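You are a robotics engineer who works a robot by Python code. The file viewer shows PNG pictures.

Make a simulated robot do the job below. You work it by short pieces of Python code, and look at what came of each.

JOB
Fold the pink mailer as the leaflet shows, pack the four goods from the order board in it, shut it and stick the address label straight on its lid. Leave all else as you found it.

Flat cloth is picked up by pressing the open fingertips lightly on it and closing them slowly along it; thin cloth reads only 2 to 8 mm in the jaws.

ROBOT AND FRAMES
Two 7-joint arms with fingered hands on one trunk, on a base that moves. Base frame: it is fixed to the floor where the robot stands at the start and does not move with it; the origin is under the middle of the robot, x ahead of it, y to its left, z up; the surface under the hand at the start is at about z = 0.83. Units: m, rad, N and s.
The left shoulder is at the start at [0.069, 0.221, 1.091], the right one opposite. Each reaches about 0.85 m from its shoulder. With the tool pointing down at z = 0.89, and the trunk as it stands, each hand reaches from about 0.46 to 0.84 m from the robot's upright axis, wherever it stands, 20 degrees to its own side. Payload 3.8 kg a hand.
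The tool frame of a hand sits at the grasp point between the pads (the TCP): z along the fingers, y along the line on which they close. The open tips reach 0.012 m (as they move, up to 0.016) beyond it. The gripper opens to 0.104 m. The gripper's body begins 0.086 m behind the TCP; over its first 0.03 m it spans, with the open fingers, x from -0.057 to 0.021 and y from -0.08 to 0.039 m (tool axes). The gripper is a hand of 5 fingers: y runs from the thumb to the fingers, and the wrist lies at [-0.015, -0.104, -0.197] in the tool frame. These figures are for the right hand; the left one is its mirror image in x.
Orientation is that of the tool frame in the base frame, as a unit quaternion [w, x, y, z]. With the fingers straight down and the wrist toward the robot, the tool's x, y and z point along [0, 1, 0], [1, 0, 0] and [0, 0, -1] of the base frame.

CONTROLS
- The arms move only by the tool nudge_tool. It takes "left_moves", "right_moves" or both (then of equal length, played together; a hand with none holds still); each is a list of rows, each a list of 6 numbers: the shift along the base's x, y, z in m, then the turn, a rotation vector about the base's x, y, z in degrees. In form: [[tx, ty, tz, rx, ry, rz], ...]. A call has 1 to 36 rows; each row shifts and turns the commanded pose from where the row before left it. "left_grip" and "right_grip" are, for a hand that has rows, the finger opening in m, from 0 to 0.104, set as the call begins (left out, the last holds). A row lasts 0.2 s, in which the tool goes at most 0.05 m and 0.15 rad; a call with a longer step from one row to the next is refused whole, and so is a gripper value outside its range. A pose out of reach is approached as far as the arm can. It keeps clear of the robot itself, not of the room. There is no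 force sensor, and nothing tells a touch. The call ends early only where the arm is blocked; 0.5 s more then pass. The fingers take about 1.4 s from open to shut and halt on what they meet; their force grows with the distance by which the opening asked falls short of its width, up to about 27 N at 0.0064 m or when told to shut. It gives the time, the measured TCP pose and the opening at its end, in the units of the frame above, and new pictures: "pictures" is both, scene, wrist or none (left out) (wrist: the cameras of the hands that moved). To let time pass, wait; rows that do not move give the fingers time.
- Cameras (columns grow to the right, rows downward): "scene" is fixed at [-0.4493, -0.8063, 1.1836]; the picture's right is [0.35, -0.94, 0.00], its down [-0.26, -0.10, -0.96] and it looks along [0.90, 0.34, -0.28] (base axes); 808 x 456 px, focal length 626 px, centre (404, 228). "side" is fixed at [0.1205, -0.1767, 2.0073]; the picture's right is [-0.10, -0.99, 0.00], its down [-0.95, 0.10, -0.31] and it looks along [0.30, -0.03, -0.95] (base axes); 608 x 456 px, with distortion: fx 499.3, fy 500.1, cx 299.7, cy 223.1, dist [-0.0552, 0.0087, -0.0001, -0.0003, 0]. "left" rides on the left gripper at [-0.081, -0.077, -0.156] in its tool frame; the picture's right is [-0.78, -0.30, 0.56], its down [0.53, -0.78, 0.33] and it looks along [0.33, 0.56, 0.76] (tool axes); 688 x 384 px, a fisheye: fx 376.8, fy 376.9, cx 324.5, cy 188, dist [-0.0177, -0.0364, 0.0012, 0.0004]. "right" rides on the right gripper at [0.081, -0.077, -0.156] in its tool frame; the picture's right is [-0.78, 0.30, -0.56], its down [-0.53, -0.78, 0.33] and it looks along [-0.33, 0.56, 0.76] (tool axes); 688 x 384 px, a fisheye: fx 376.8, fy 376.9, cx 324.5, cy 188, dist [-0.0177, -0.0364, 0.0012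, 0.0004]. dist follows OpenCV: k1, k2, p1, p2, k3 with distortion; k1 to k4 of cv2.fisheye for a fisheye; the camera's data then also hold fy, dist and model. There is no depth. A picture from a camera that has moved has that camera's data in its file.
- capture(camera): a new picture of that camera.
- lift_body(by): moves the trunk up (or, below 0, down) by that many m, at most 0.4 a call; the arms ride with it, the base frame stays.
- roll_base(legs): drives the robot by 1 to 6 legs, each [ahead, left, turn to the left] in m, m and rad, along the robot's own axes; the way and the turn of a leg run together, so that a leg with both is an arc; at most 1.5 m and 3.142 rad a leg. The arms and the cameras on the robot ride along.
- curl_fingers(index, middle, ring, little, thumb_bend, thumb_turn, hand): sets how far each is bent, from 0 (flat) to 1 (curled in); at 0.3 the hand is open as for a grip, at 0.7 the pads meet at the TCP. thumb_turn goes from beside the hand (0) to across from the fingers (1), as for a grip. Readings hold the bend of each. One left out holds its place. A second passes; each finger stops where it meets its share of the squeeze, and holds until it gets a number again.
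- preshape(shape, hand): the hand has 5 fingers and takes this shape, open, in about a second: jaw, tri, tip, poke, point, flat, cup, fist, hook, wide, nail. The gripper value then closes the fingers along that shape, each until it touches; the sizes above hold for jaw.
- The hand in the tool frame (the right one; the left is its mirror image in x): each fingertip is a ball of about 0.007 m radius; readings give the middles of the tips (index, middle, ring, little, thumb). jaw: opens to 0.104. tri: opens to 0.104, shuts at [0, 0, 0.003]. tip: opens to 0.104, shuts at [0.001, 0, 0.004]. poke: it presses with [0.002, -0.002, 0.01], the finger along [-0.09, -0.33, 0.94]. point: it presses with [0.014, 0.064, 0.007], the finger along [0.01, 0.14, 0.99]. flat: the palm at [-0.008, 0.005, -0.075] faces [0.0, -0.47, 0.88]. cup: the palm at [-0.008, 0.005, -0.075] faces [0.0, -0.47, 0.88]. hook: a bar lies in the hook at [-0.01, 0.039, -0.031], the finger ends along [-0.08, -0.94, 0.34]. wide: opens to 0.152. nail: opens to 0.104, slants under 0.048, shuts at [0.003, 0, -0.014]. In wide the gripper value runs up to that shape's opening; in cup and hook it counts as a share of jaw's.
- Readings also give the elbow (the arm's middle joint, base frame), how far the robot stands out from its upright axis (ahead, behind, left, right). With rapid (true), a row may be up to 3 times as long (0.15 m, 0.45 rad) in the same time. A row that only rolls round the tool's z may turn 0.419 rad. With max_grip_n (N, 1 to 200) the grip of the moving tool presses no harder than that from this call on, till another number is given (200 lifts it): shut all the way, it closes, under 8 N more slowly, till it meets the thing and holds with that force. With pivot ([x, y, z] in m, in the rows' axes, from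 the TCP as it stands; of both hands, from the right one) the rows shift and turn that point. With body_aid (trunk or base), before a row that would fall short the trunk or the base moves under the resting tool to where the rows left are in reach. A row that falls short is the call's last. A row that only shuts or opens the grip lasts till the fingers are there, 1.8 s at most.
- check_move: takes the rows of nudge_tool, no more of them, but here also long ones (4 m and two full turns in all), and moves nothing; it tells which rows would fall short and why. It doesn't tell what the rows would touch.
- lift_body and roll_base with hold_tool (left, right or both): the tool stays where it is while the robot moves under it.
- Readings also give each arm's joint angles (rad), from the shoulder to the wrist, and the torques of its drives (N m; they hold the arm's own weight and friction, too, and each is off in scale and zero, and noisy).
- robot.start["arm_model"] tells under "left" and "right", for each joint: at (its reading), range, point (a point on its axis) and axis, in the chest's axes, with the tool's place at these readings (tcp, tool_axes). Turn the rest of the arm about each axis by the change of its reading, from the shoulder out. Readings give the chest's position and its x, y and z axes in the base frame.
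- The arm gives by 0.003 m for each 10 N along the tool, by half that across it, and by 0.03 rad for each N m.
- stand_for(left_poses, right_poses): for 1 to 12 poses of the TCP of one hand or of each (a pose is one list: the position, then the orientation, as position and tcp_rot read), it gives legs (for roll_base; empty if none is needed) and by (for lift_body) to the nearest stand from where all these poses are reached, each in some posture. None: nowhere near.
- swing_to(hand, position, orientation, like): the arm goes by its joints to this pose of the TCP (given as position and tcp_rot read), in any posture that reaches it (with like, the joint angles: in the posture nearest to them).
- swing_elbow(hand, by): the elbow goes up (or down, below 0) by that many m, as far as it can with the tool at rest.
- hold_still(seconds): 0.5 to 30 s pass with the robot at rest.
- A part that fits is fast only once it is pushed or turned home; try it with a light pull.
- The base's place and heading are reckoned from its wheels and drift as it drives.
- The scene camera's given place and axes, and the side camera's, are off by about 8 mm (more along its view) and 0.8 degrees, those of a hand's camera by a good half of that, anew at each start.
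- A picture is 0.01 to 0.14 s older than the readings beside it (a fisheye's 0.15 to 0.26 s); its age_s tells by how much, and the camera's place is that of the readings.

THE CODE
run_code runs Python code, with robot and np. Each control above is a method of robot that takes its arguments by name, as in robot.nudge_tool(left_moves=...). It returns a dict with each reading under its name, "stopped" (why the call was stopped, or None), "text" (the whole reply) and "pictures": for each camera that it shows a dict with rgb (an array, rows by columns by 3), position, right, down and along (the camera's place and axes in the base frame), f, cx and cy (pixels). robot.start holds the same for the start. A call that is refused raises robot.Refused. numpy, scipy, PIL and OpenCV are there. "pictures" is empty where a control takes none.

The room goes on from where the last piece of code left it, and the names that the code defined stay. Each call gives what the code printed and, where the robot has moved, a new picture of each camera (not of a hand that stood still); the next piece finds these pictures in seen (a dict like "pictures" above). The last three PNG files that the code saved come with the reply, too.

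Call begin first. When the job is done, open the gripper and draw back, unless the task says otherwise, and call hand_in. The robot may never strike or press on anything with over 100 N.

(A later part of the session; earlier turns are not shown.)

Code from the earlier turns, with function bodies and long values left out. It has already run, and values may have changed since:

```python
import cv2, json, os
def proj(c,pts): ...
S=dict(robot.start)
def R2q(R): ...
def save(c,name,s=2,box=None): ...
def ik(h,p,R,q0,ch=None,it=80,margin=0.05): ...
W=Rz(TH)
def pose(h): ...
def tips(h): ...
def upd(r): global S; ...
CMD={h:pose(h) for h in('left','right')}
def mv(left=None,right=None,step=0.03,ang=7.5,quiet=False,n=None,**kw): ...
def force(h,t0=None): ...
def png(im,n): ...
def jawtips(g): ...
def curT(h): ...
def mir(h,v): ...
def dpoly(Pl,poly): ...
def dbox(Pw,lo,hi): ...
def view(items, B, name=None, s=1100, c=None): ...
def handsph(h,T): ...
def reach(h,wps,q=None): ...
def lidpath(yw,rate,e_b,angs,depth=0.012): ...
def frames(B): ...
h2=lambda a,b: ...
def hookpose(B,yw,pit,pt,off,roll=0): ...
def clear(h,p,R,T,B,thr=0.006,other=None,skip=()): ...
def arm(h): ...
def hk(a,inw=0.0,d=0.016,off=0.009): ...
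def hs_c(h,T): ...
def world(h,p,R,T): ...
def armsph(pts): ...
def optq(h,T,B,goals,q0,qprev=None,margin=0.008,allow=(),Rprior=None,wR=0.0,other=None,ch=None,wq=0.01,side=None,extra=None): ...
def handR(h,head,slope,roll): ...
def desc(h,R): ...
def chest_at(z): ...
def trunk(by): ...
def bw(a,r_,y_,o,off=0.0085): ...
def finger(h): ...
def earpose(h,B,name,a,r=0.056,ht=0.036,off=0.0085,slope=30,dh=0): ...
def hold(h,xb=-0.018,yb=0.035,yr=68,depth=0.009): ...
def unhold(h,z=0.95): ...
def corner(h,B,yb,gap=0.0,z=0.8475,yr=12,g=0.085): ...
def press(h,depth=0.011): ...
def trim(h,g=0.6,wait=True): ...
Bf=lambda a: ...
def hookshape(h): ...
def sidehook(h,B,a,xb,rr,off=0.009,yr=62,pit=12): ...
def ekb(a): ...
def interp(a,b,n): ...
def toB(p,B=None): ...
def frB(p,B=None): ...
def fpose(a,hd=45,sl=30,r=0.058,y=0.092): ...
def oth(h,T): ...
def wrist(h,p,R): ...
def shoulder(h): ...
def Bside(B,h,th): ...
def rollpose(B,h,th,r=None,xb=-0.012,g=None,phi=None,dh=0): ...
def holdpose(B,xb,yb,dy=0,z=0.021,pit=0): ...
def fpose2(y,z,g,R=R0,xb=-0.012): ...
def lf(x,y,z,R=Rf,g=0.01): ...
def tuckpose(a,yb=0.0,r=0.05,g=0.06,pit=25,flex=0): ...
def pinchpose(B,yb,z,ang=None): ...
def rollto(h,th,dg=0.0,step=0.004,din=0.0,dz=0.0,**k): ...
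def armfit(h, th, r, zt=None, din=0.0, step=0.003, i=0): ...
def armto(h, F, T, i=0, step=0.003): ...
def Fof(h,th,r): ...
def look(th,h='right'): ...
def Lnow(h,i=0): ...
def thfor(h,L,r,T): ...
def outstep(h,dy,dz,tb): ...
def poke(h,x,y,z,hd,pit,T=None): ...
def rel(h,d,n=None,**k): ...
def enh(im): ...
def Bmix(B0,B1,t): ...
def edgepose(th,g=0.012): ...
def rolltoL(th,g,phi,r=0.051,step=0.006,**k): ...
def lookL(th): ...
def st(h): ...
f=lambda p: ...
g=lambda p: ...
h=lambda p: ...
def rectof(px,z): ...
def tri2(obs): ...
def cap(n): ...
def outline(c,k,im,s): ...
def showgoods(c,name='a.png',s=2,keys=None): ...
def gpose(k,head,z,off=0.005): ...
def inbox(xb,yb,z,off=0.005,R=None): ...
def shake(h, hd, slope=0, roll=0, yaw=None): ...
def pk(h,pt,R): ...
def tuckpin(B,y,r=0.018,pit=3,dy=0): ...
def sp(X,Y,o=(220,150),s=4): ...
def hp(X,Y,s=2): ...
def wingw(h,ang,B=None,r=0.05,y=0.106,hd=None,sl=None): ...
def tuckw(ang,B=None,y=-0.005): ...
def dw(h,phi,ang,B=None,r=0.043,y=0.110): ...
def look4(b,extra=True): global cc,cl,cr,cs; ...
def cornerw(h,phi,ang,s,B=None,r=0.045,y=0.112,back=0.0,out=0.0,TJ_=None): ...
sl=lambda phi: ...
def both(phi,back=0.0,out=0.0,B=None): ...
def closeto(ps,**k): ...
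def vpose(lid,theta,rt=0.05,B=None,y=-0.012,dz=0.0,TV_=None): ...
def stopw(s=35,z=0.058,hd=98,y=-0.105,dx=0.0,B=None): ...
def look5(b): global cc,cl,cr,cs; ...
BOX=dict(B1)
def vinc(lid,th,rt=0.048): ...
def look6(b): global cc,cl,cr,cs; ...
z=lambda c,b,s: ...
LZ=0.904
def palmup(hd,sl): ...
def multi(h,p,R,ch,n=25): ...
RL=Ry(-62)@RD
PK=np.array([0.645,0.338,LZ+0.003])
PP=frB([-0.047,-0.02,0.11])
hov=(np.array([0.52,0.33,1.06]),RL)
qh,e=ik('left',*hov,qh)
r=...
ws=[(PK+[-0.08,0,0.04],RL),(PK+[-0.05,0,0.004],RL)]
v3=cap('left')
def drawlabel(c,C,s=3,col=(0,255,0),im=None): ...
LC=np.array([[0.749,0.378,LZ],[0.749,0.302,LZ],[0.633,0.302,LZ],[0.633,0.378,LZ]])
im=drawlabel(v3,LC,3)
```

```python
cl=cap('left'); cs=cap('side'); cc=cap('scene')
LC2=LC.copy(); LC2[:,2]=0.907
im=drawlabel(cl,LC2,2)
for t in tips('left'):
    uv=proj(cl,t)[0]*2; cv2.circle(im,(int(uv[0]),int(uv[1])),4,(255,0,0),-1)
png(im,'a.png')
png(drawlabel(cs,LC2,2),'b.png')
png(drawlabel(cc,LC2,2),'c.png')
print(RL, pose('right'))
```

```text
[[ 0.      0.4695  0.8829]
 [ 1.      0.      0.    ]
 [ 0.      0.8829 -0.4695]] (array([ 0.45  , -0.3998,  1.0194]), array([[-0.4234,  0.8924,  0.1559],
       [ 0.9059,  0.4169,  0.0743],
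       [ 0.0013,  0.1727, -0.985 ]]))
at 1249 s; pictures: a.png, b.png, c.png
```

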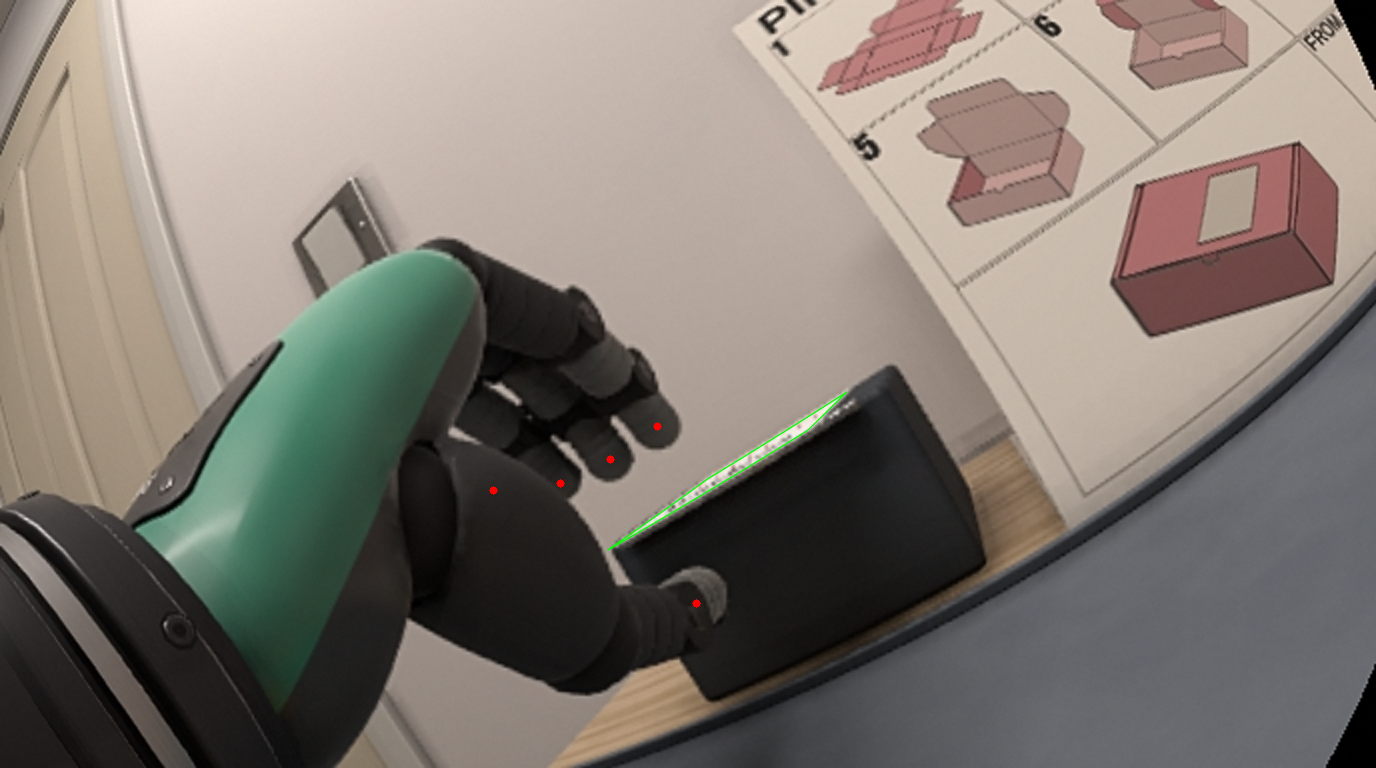

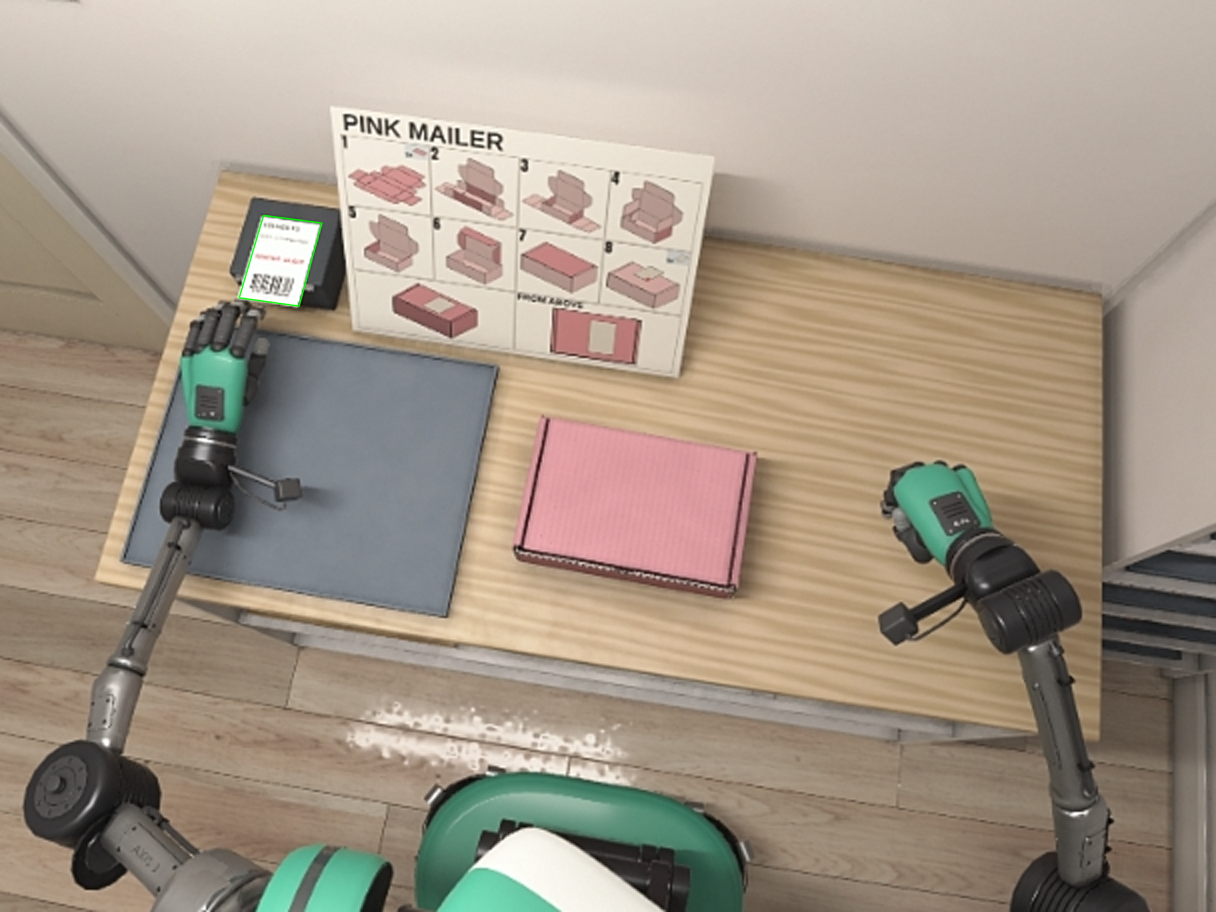

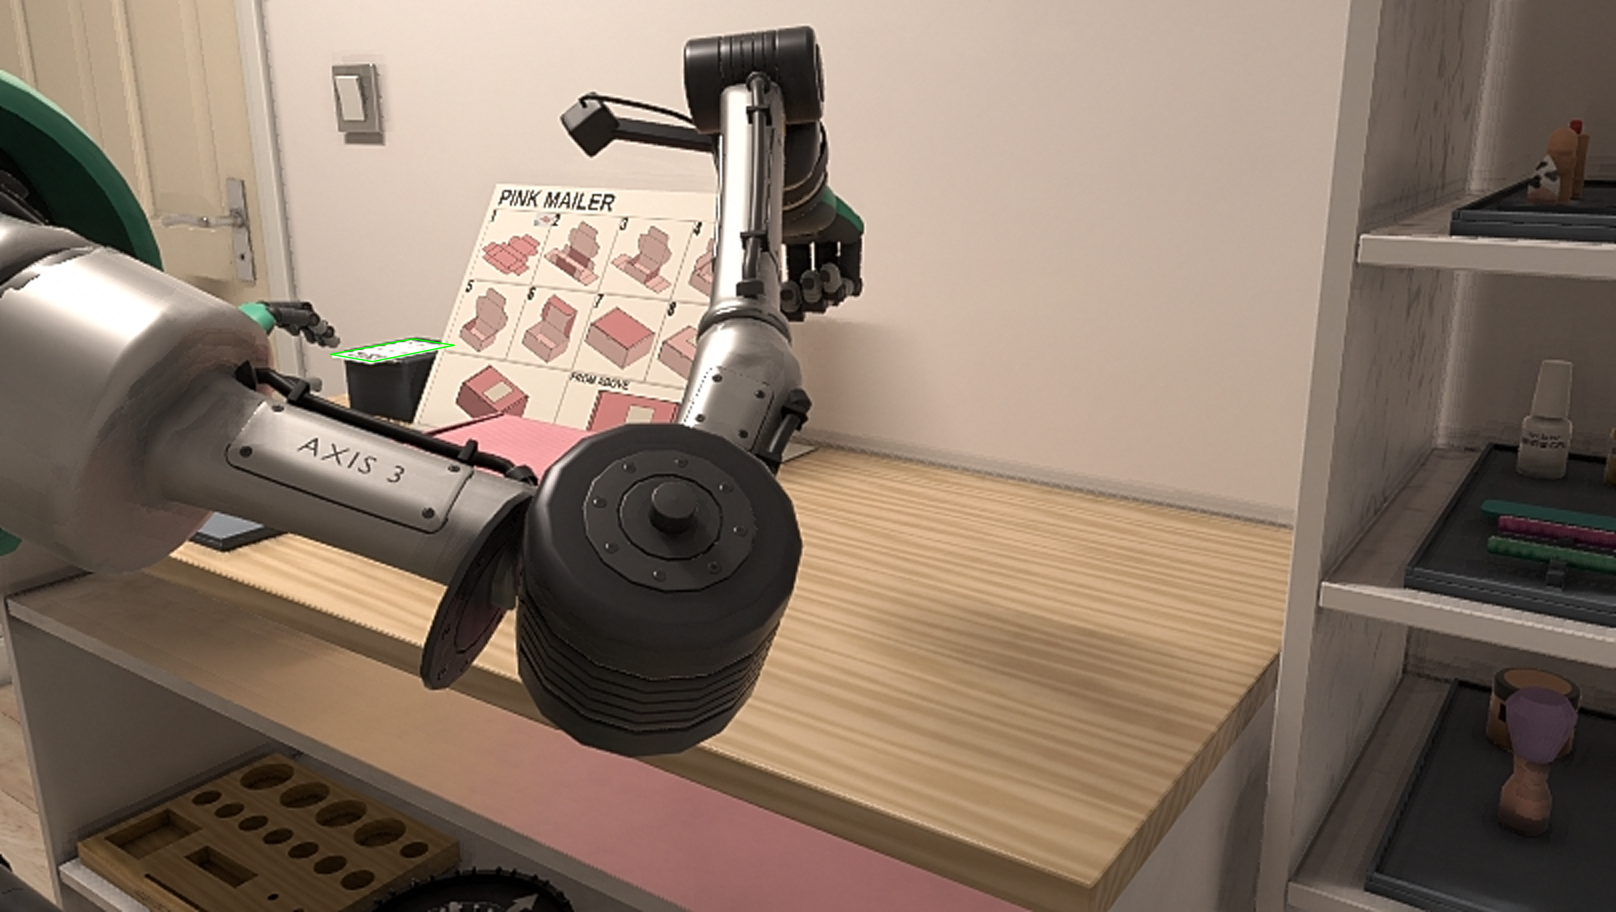

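```python
save(cl,'a.png',7,(290,170,460,300))
png(drawlabel(cl,LC2,7)[170*7:300*7,290*7:460*7],'b.png')
save(cc,'c.png',8,(140,140,250,220))
print(cl['position'], proj(cl,LC2))
```

```text
[0.4185 0.2577 0.9164] [[353.4793 238.8503]
 [422.6529 195.7059]
 [403.1893 214.7712]
 [303.4925 274.4771]]
at 1249 s; pictures: a.png, b.png, c.png
```

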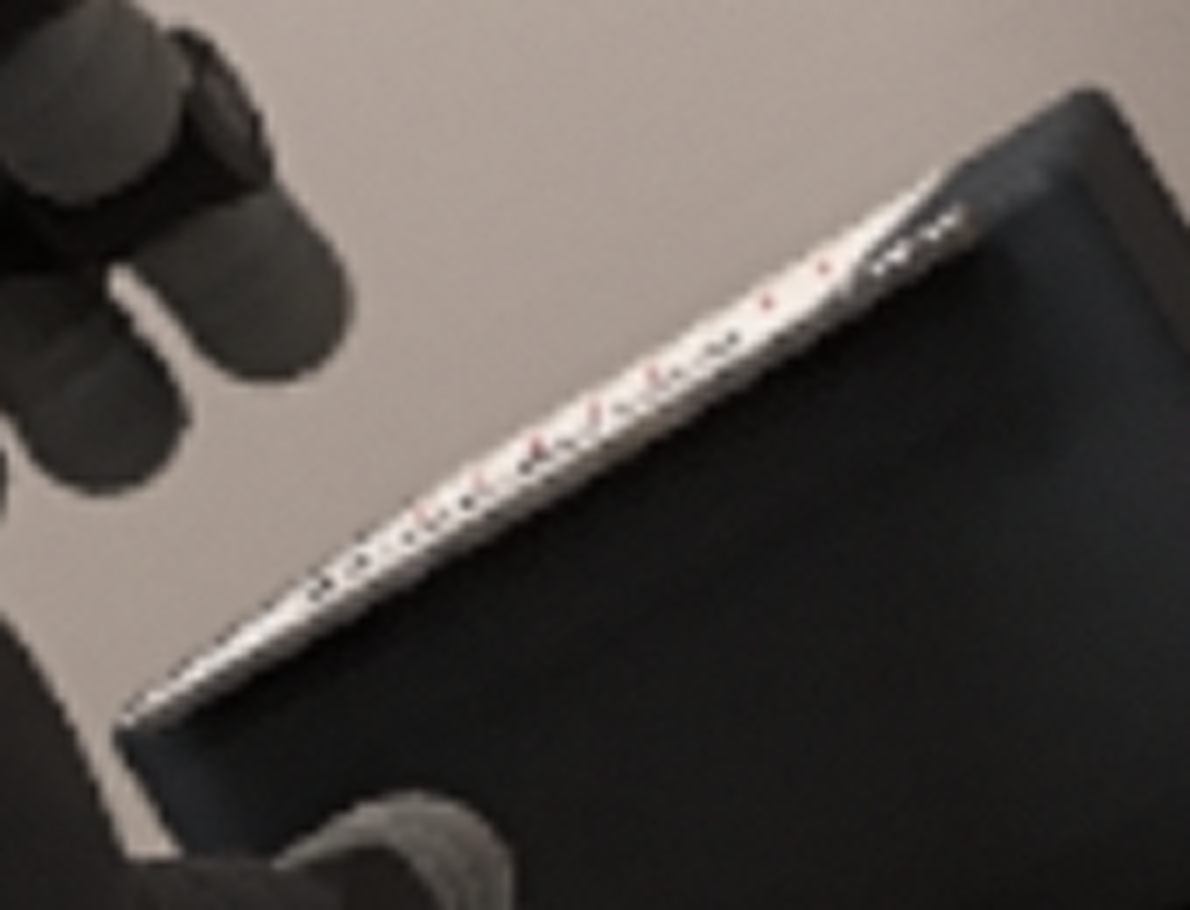

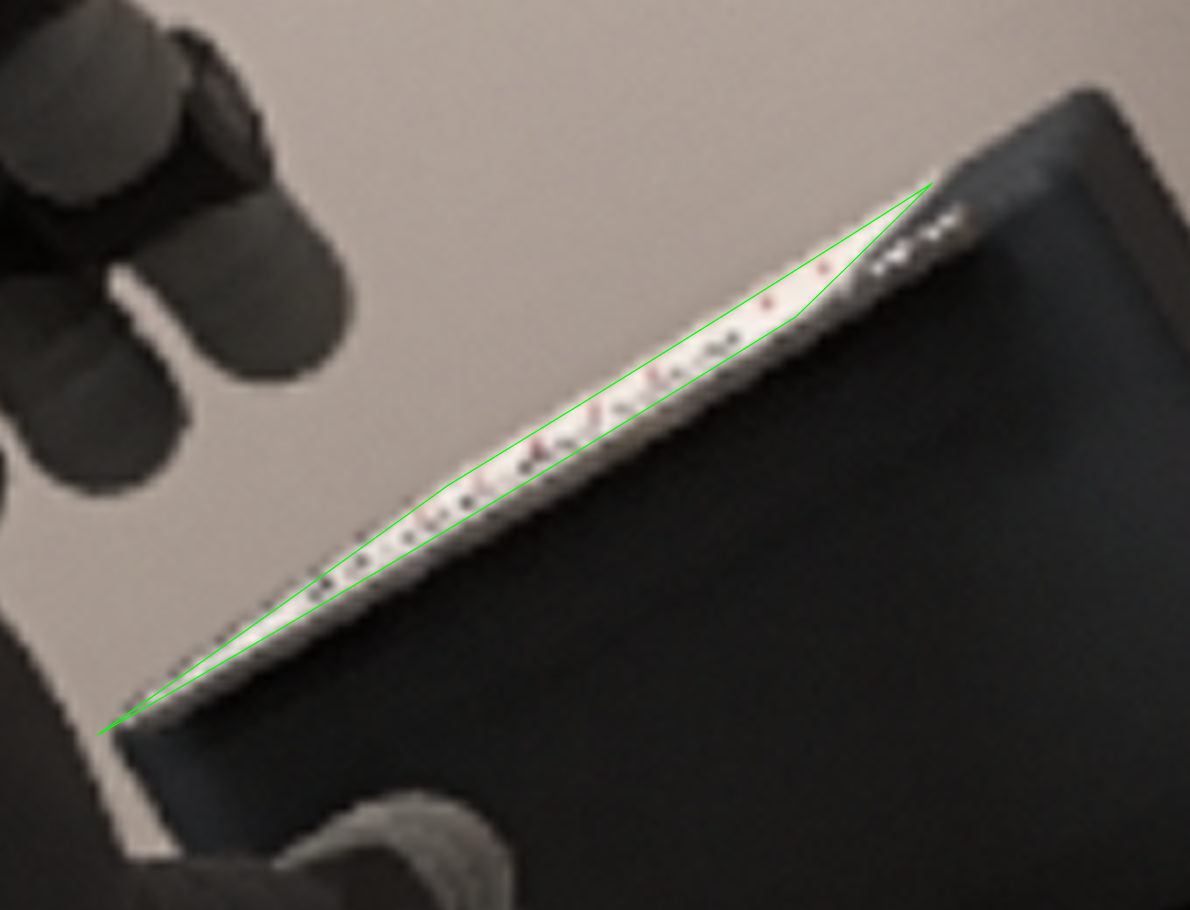

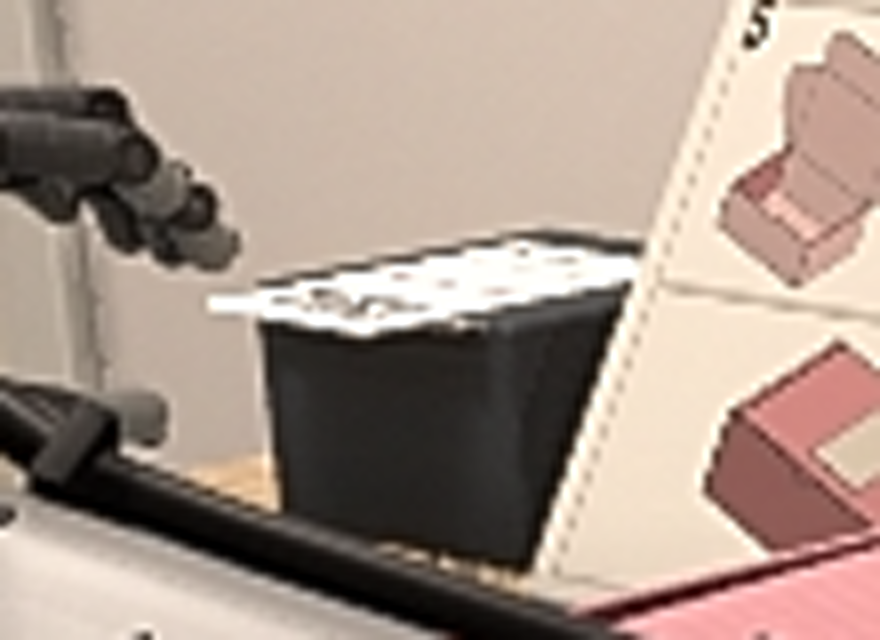

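```python
PK=np.array([0.646,0.337,0.910])
mv(left=[(PK,RL)],step=0.008)
print(trim('left')); mv(left=[(PK,RL)],n=2); upd(robot.hold_still(seconds=0.5))
print(pose('left')[0],tips('left'))
cl=cap('left'); cs=cap('side'); cc=cap('scene')
png(drawlabel(cl,LC2,4)[130*4:380*4,200*4:520*4],'a.png')
save(cs,'b.png',8,(80,90,190,200))
save(cc,'c.png',8,(130,140,250,220))
```

```text
left [0.6455 0.3385 0.9127] err mm [-0.5  1.5  2.7] ang 0.18 gap 0.0348
[-0.0007  0.0016  0.0022]
left [0.6451 0.3365 0.9095] err mm [-0.9 -0.5 -0.5] ang 0.28 gap 0.0348
[0.6452 0.3366 0.9098] [[0.6601 0.3303 0.9301]
 [0.6599 0.3477 0.9295]
 [0.6575 0.364  0.9313]
 [0.648  0.379  0.9393]
 [0.6356 0.3371 0.8864]]
at 1253 s; pictures: scene, left, side, a.png, b.png, c.png
```

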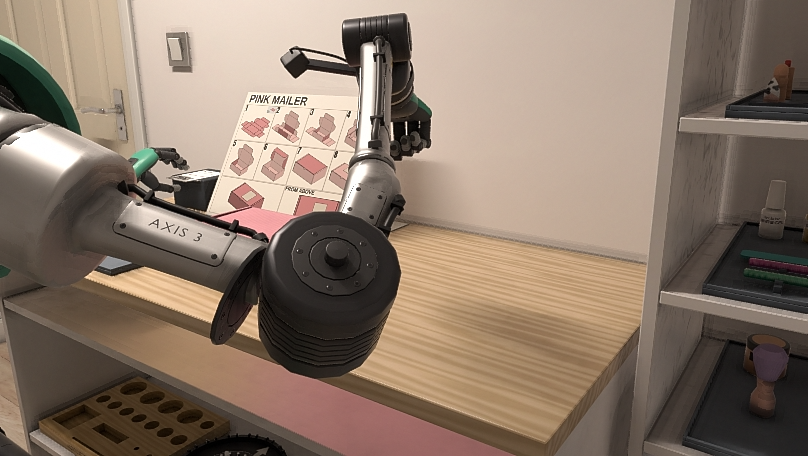

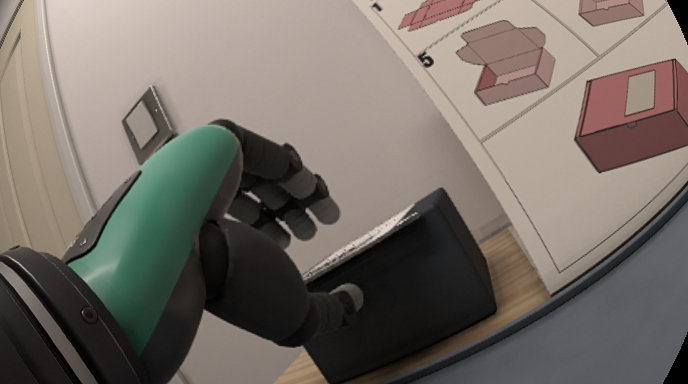

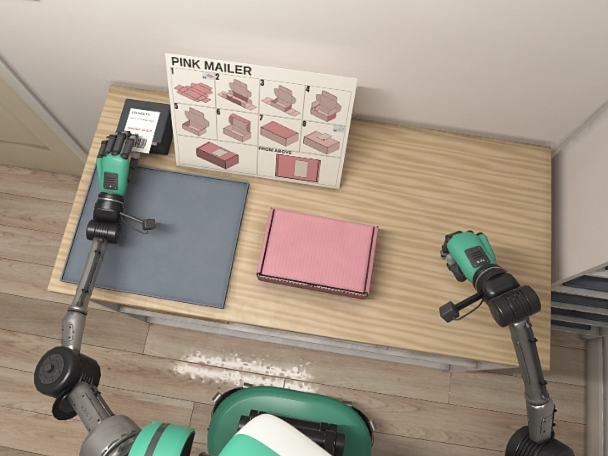

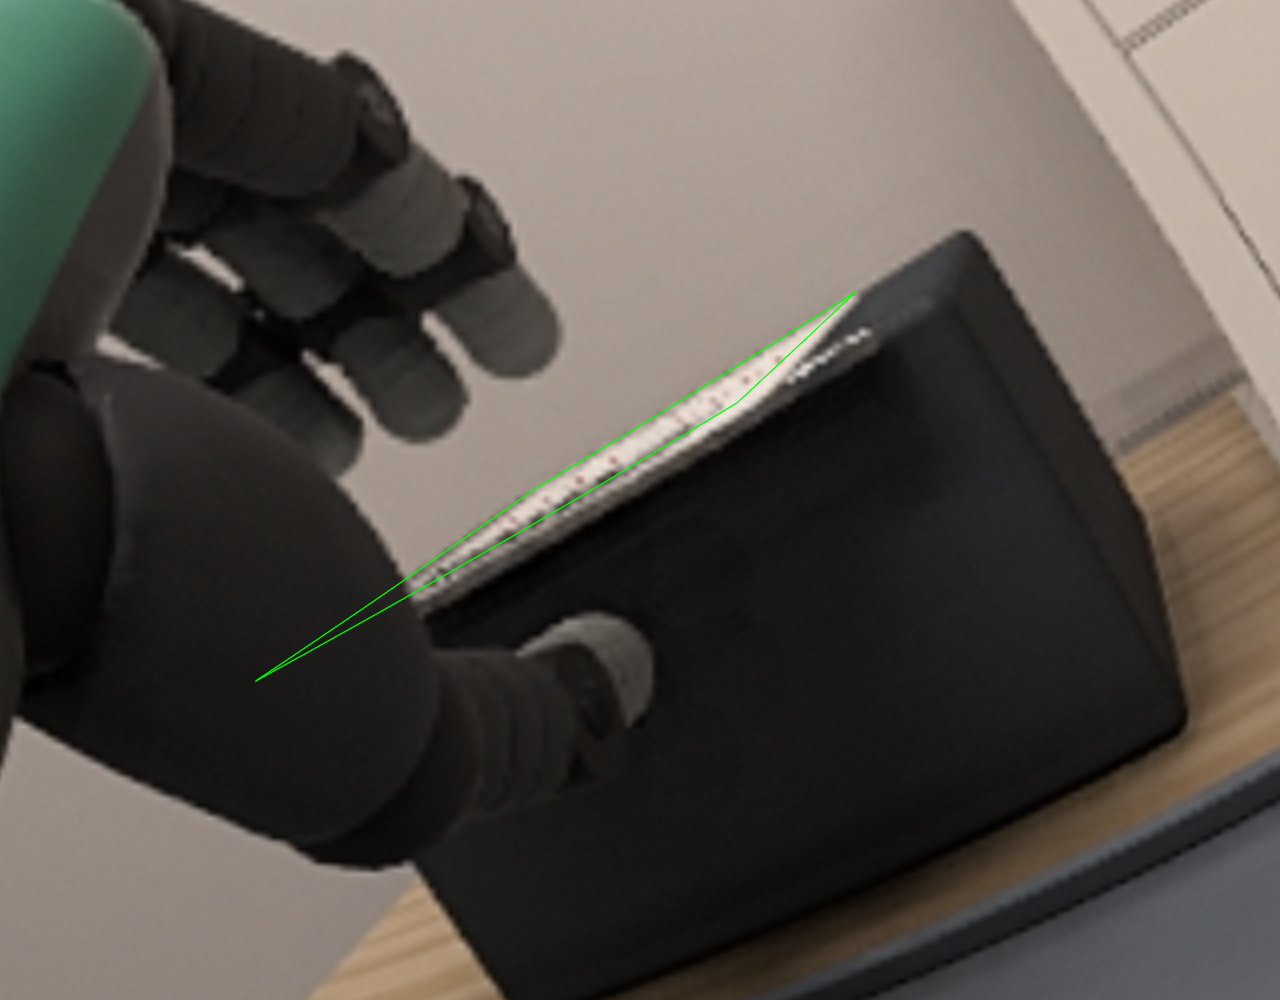

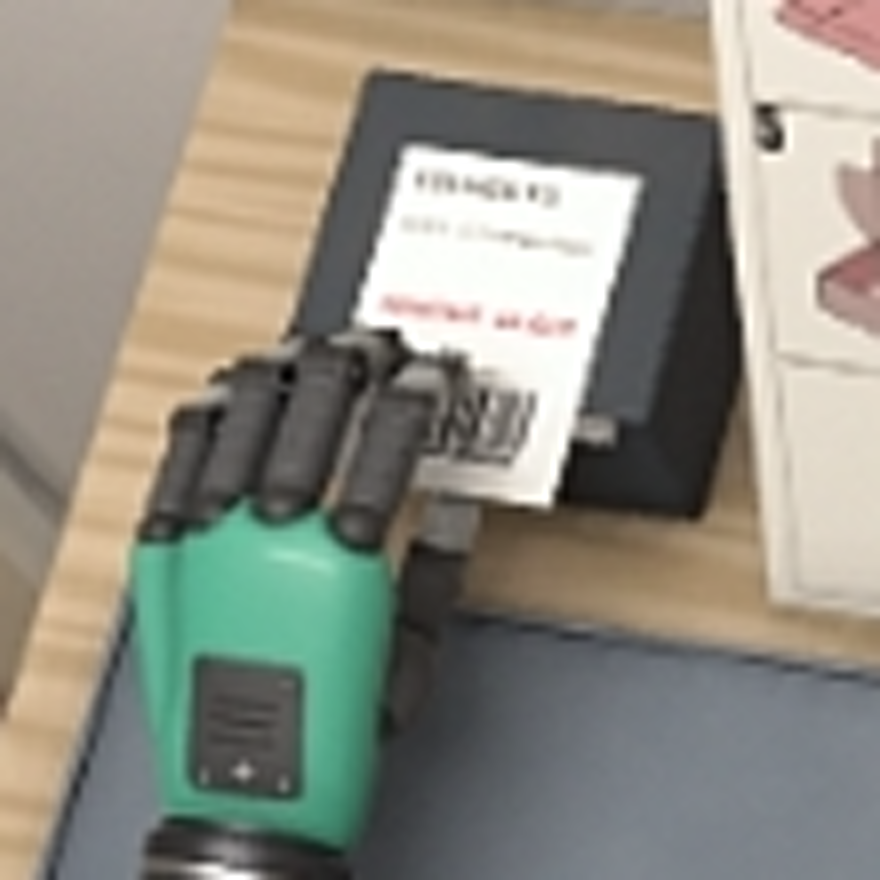

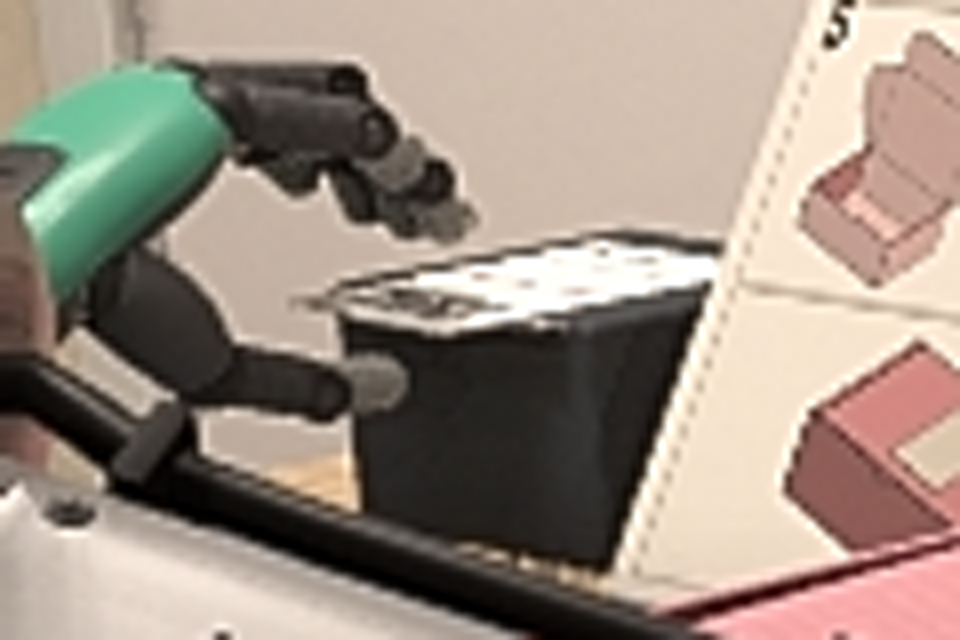

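```python
mv(left=[(PK+[0.001,0,0],RL)],n=4,left_grip=0.012,max_grip_n=14); upd(robot.hold_still(seconds=0.5))
print(pose('left')[0],tips('left'))
cl=cap('left'); cs=cap('side'); cc=cap('scene')
save(cl,'a.png',6,(250,150,470,330))
save(cs,'b.png',8,(80,90,190,200))
save(cc,'c.png',8,(130,140,250,220))
```

```text
left [0.648  0.3352 0.9082] err mm [ 1.  -1.8 -1.8] ang 0.18 gap 0.0112
[0.648  0.3352 0.9081] [[0.658  0.3296 0.9181]
 [0.6577 0.3462 0.919 ]
 [0.6551 0.3622 0.9191]
 [0.645  0.3781 0.9276]
 [0.6442 0.3345 0.8941]]
at 1255 s; pictures: scene, left, side, a.png, b.png, c.png
```

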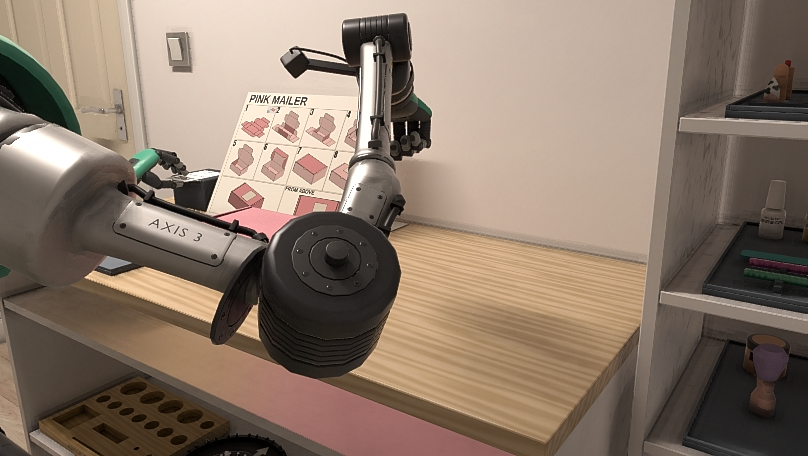

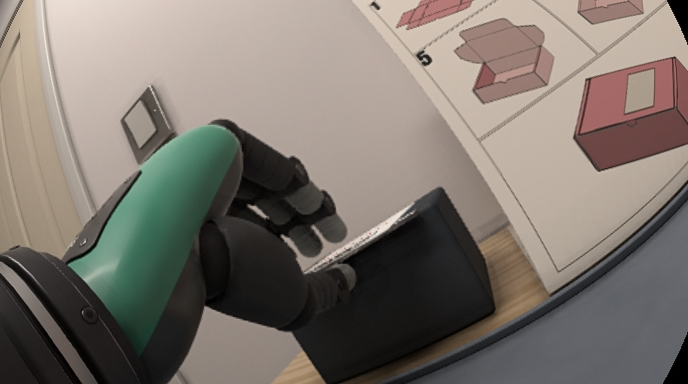

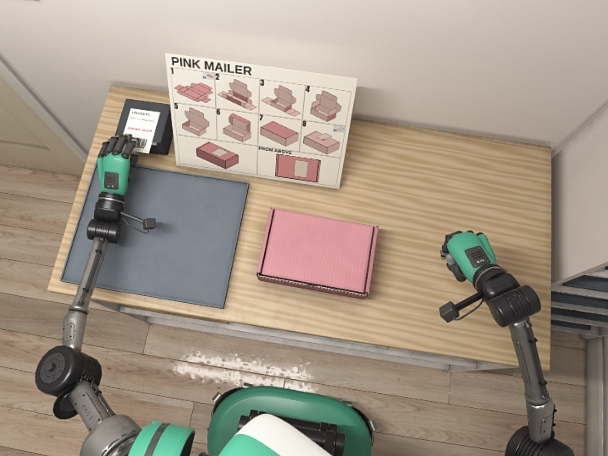

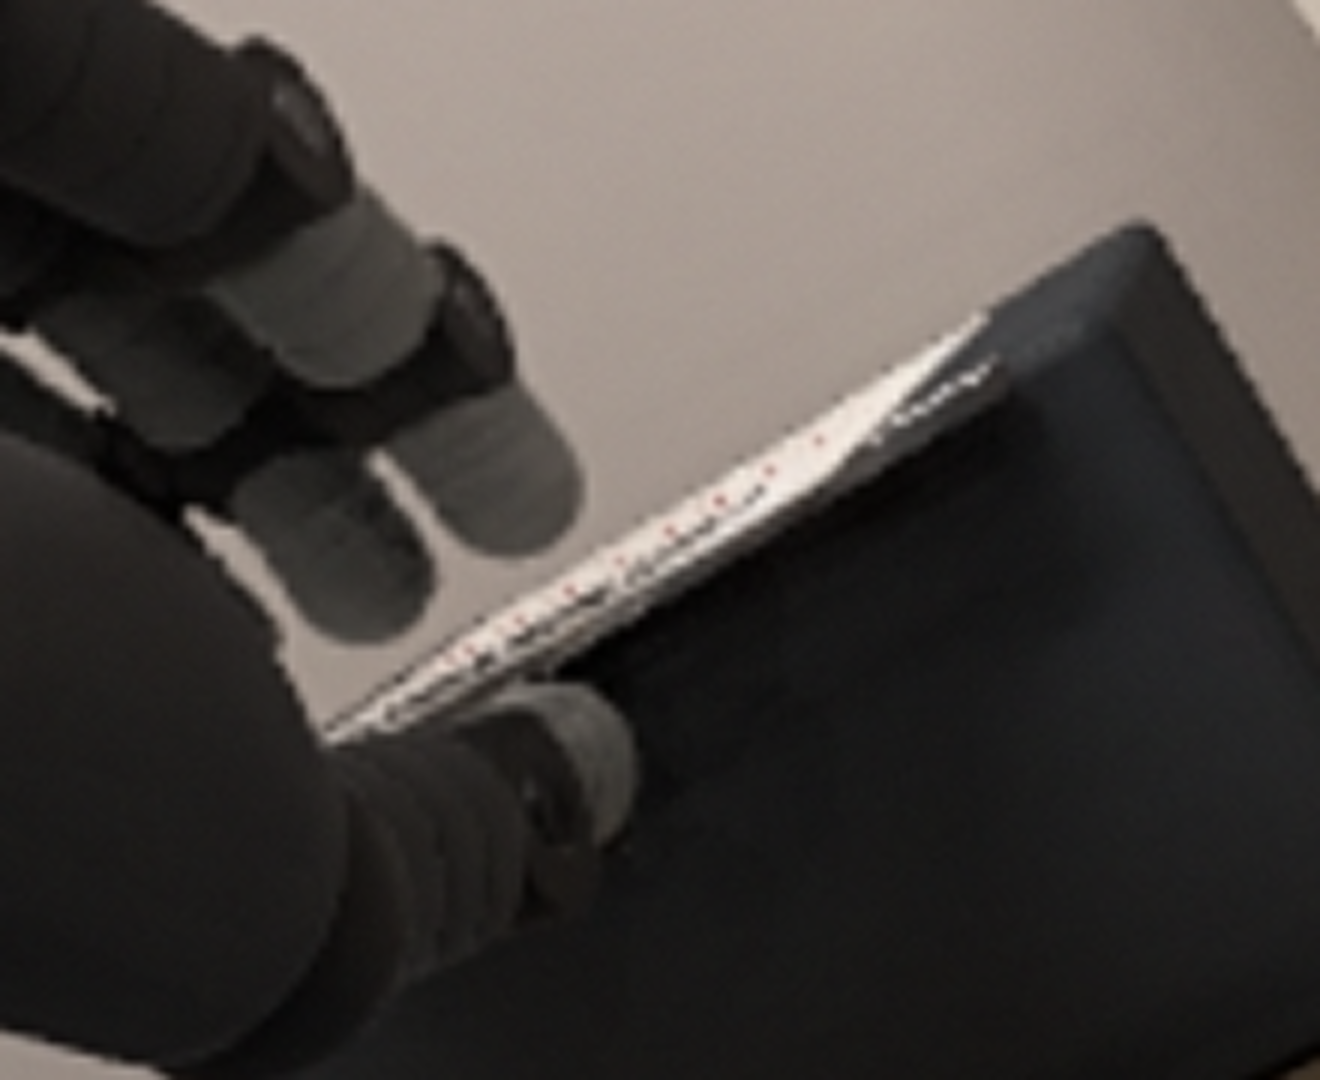

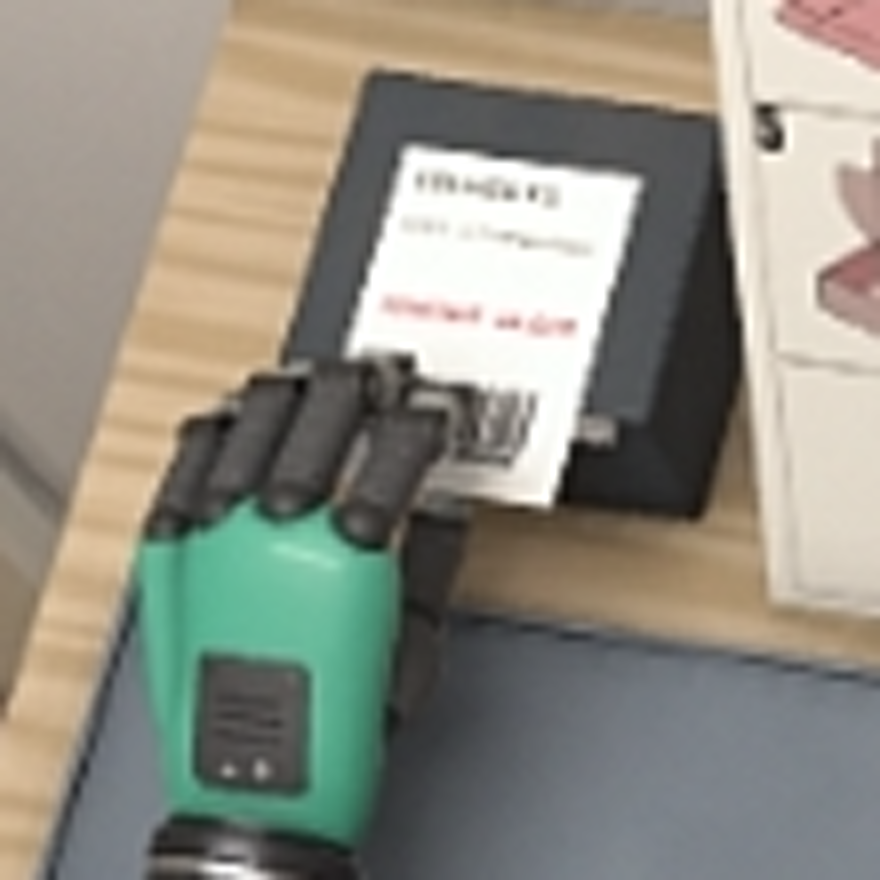

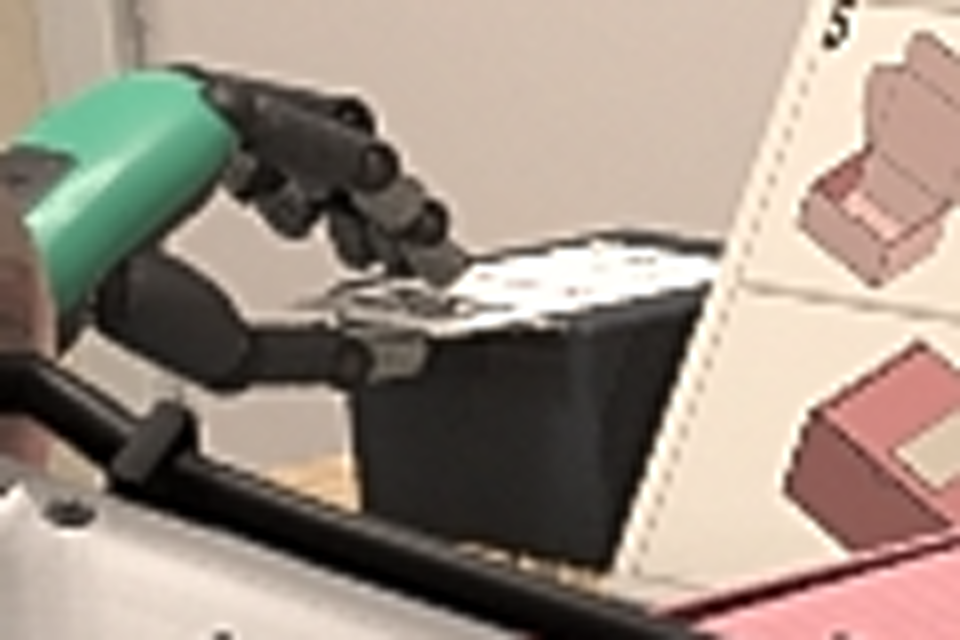

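```python
t0=force('left')
rel('left',[0,0.001,0.0015],n=2); upd(robot.hold_still(seconds=0.5))
print(pose('left')[0])
t0=force('left')
rel('left',[0,0,0],n=4,left_grip=0.0,max_grip_n=14); upd(robot.hold_still(seconds=0.6))
print(pose('left')[0],tips('left'),S['left_finger_gap'],force('left',t0))
cl=cap('left'); cs=cap('side'); cc=cap('scene')
save(cl,'a.png',6,(250,150,470,330))
save(cs,'b.png',8,(80,90,190,200))
save(cc,'c.png',8,(130,140,250,220))
```

```text
[0.6468 0.338  0.9104]
[0.6473 0.3377 0.9108] [[0.6539 0.331  0.9146]
 [0.6543 0.3491 0.9146]
 [0.6497 0.3641 0.9139]
 [0.6387 0.3799 0.9194]
 [0.6476 0.3367 0.9036]] 0.0 [1.4015 1.2266 2.2284]
at 1259 s; pictures: scene, left, side, a.png, b.png, c.png
```

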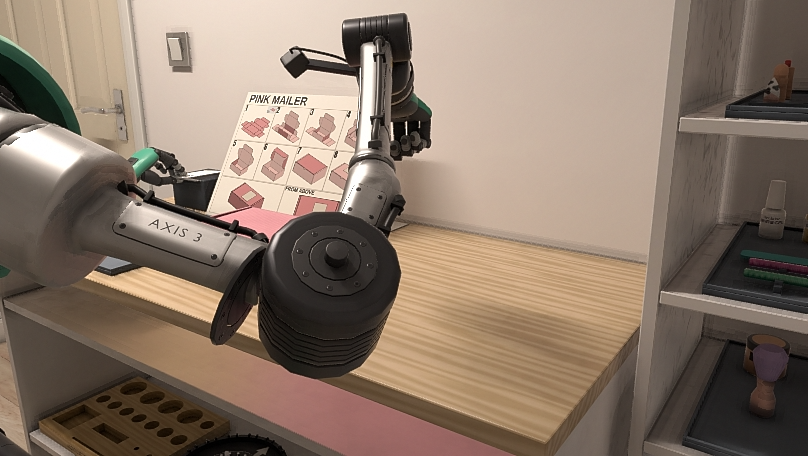

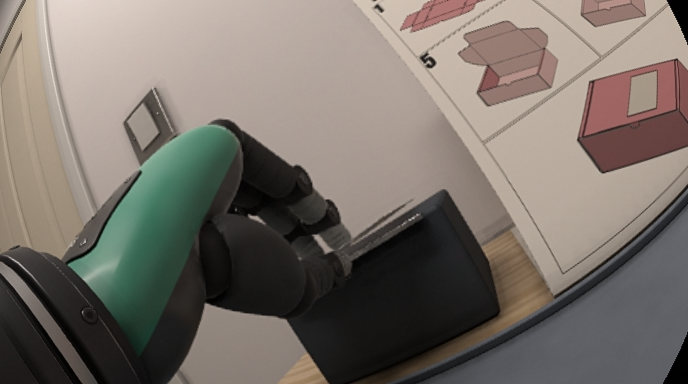

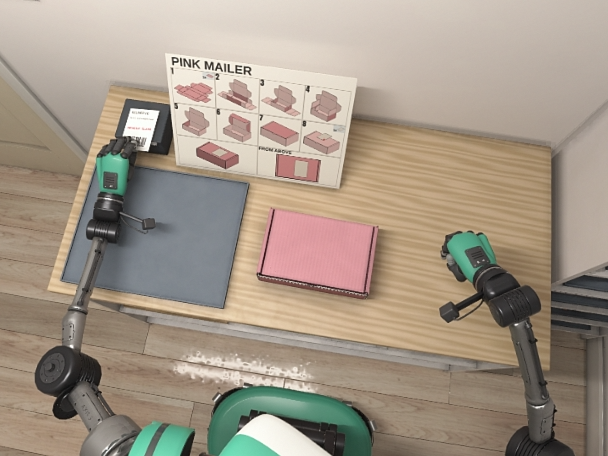

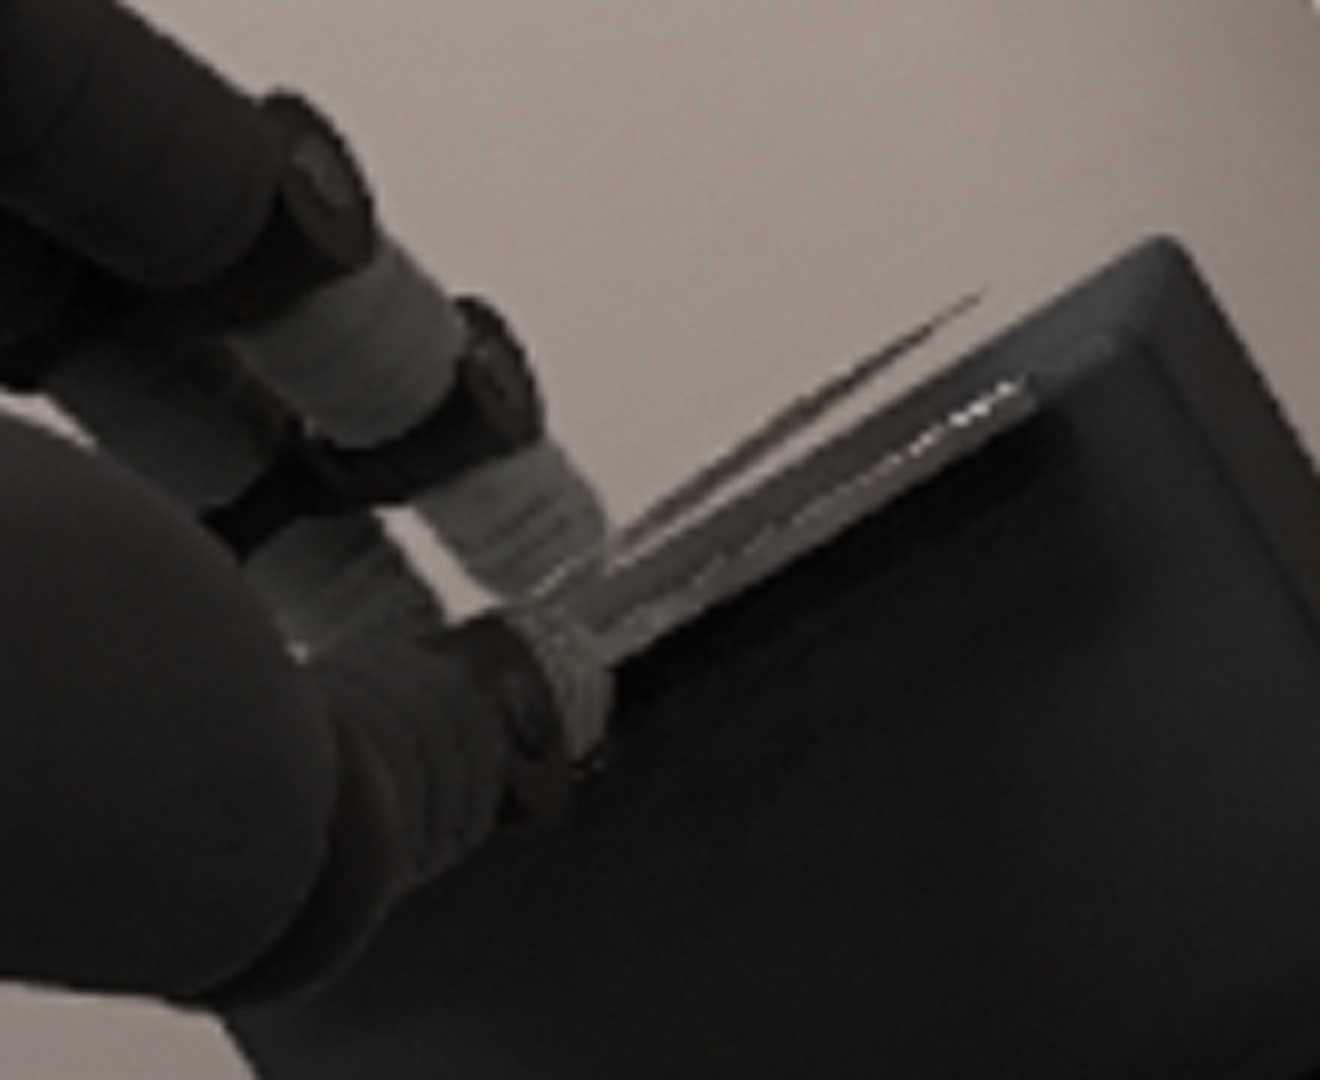

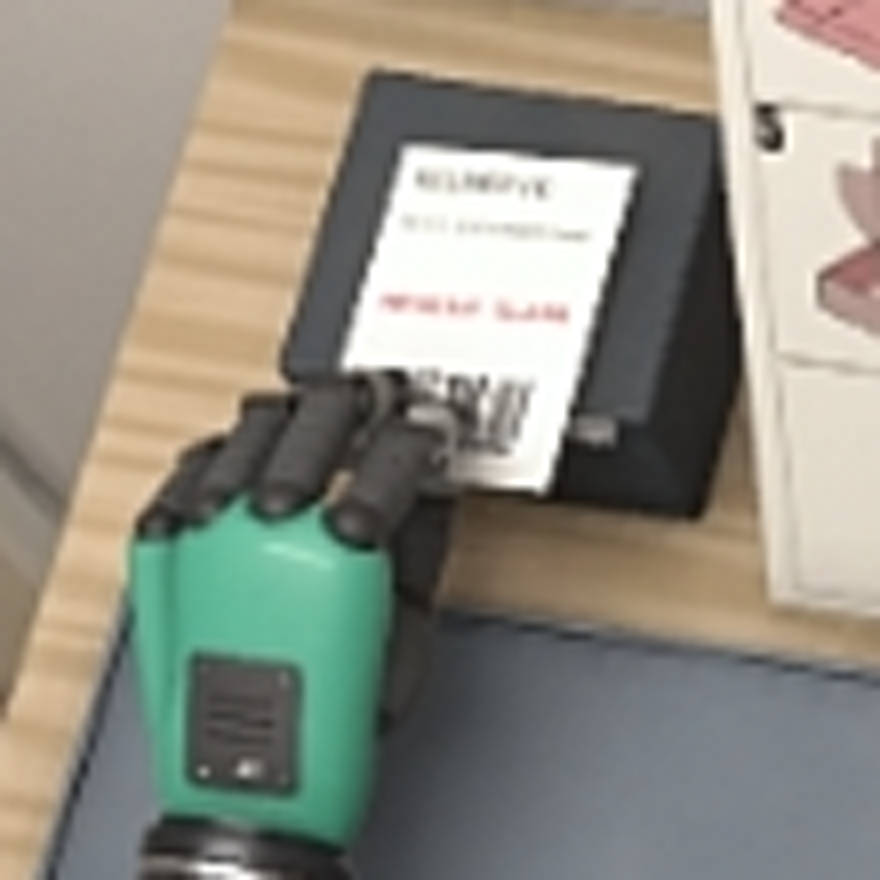

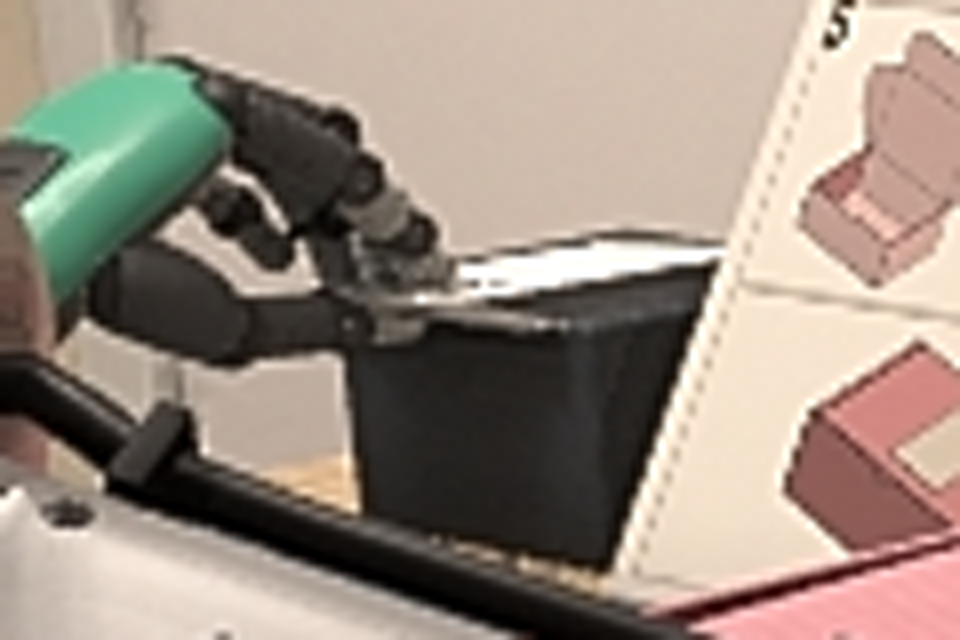

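```python
rel('left',[-0.004,0,0.02],n=8); upd(robot.hold_still(seconds=0.5))
print(pose('left')[0],tips('left'),S['left_finger_gap'],force('left',t0))
cl=cap('left'); cs=cap('side'); cc=cap('scene')
save(cl,'a.png',5,(250,130,500,340))
save(cs,'b.png',8,(80,90,190,200))
save(cc,'c.png',8,(130,130,250,220))
```

```text
[0.6433 0.3361 0.9301] [[0.6496 0.3307 0.9343]
 [0.6494 0.3477 0.9325]
 [0.6424 0.363  0.9317]
 [0.6347 0.3784 0.9386]
 [0.6429 0.3363 0.9249]] 0.0 [ 4.6264  0.8981 -1.2287]
at 1262 s; pictures: scene, left, side, a.png, b.png, c.png
```

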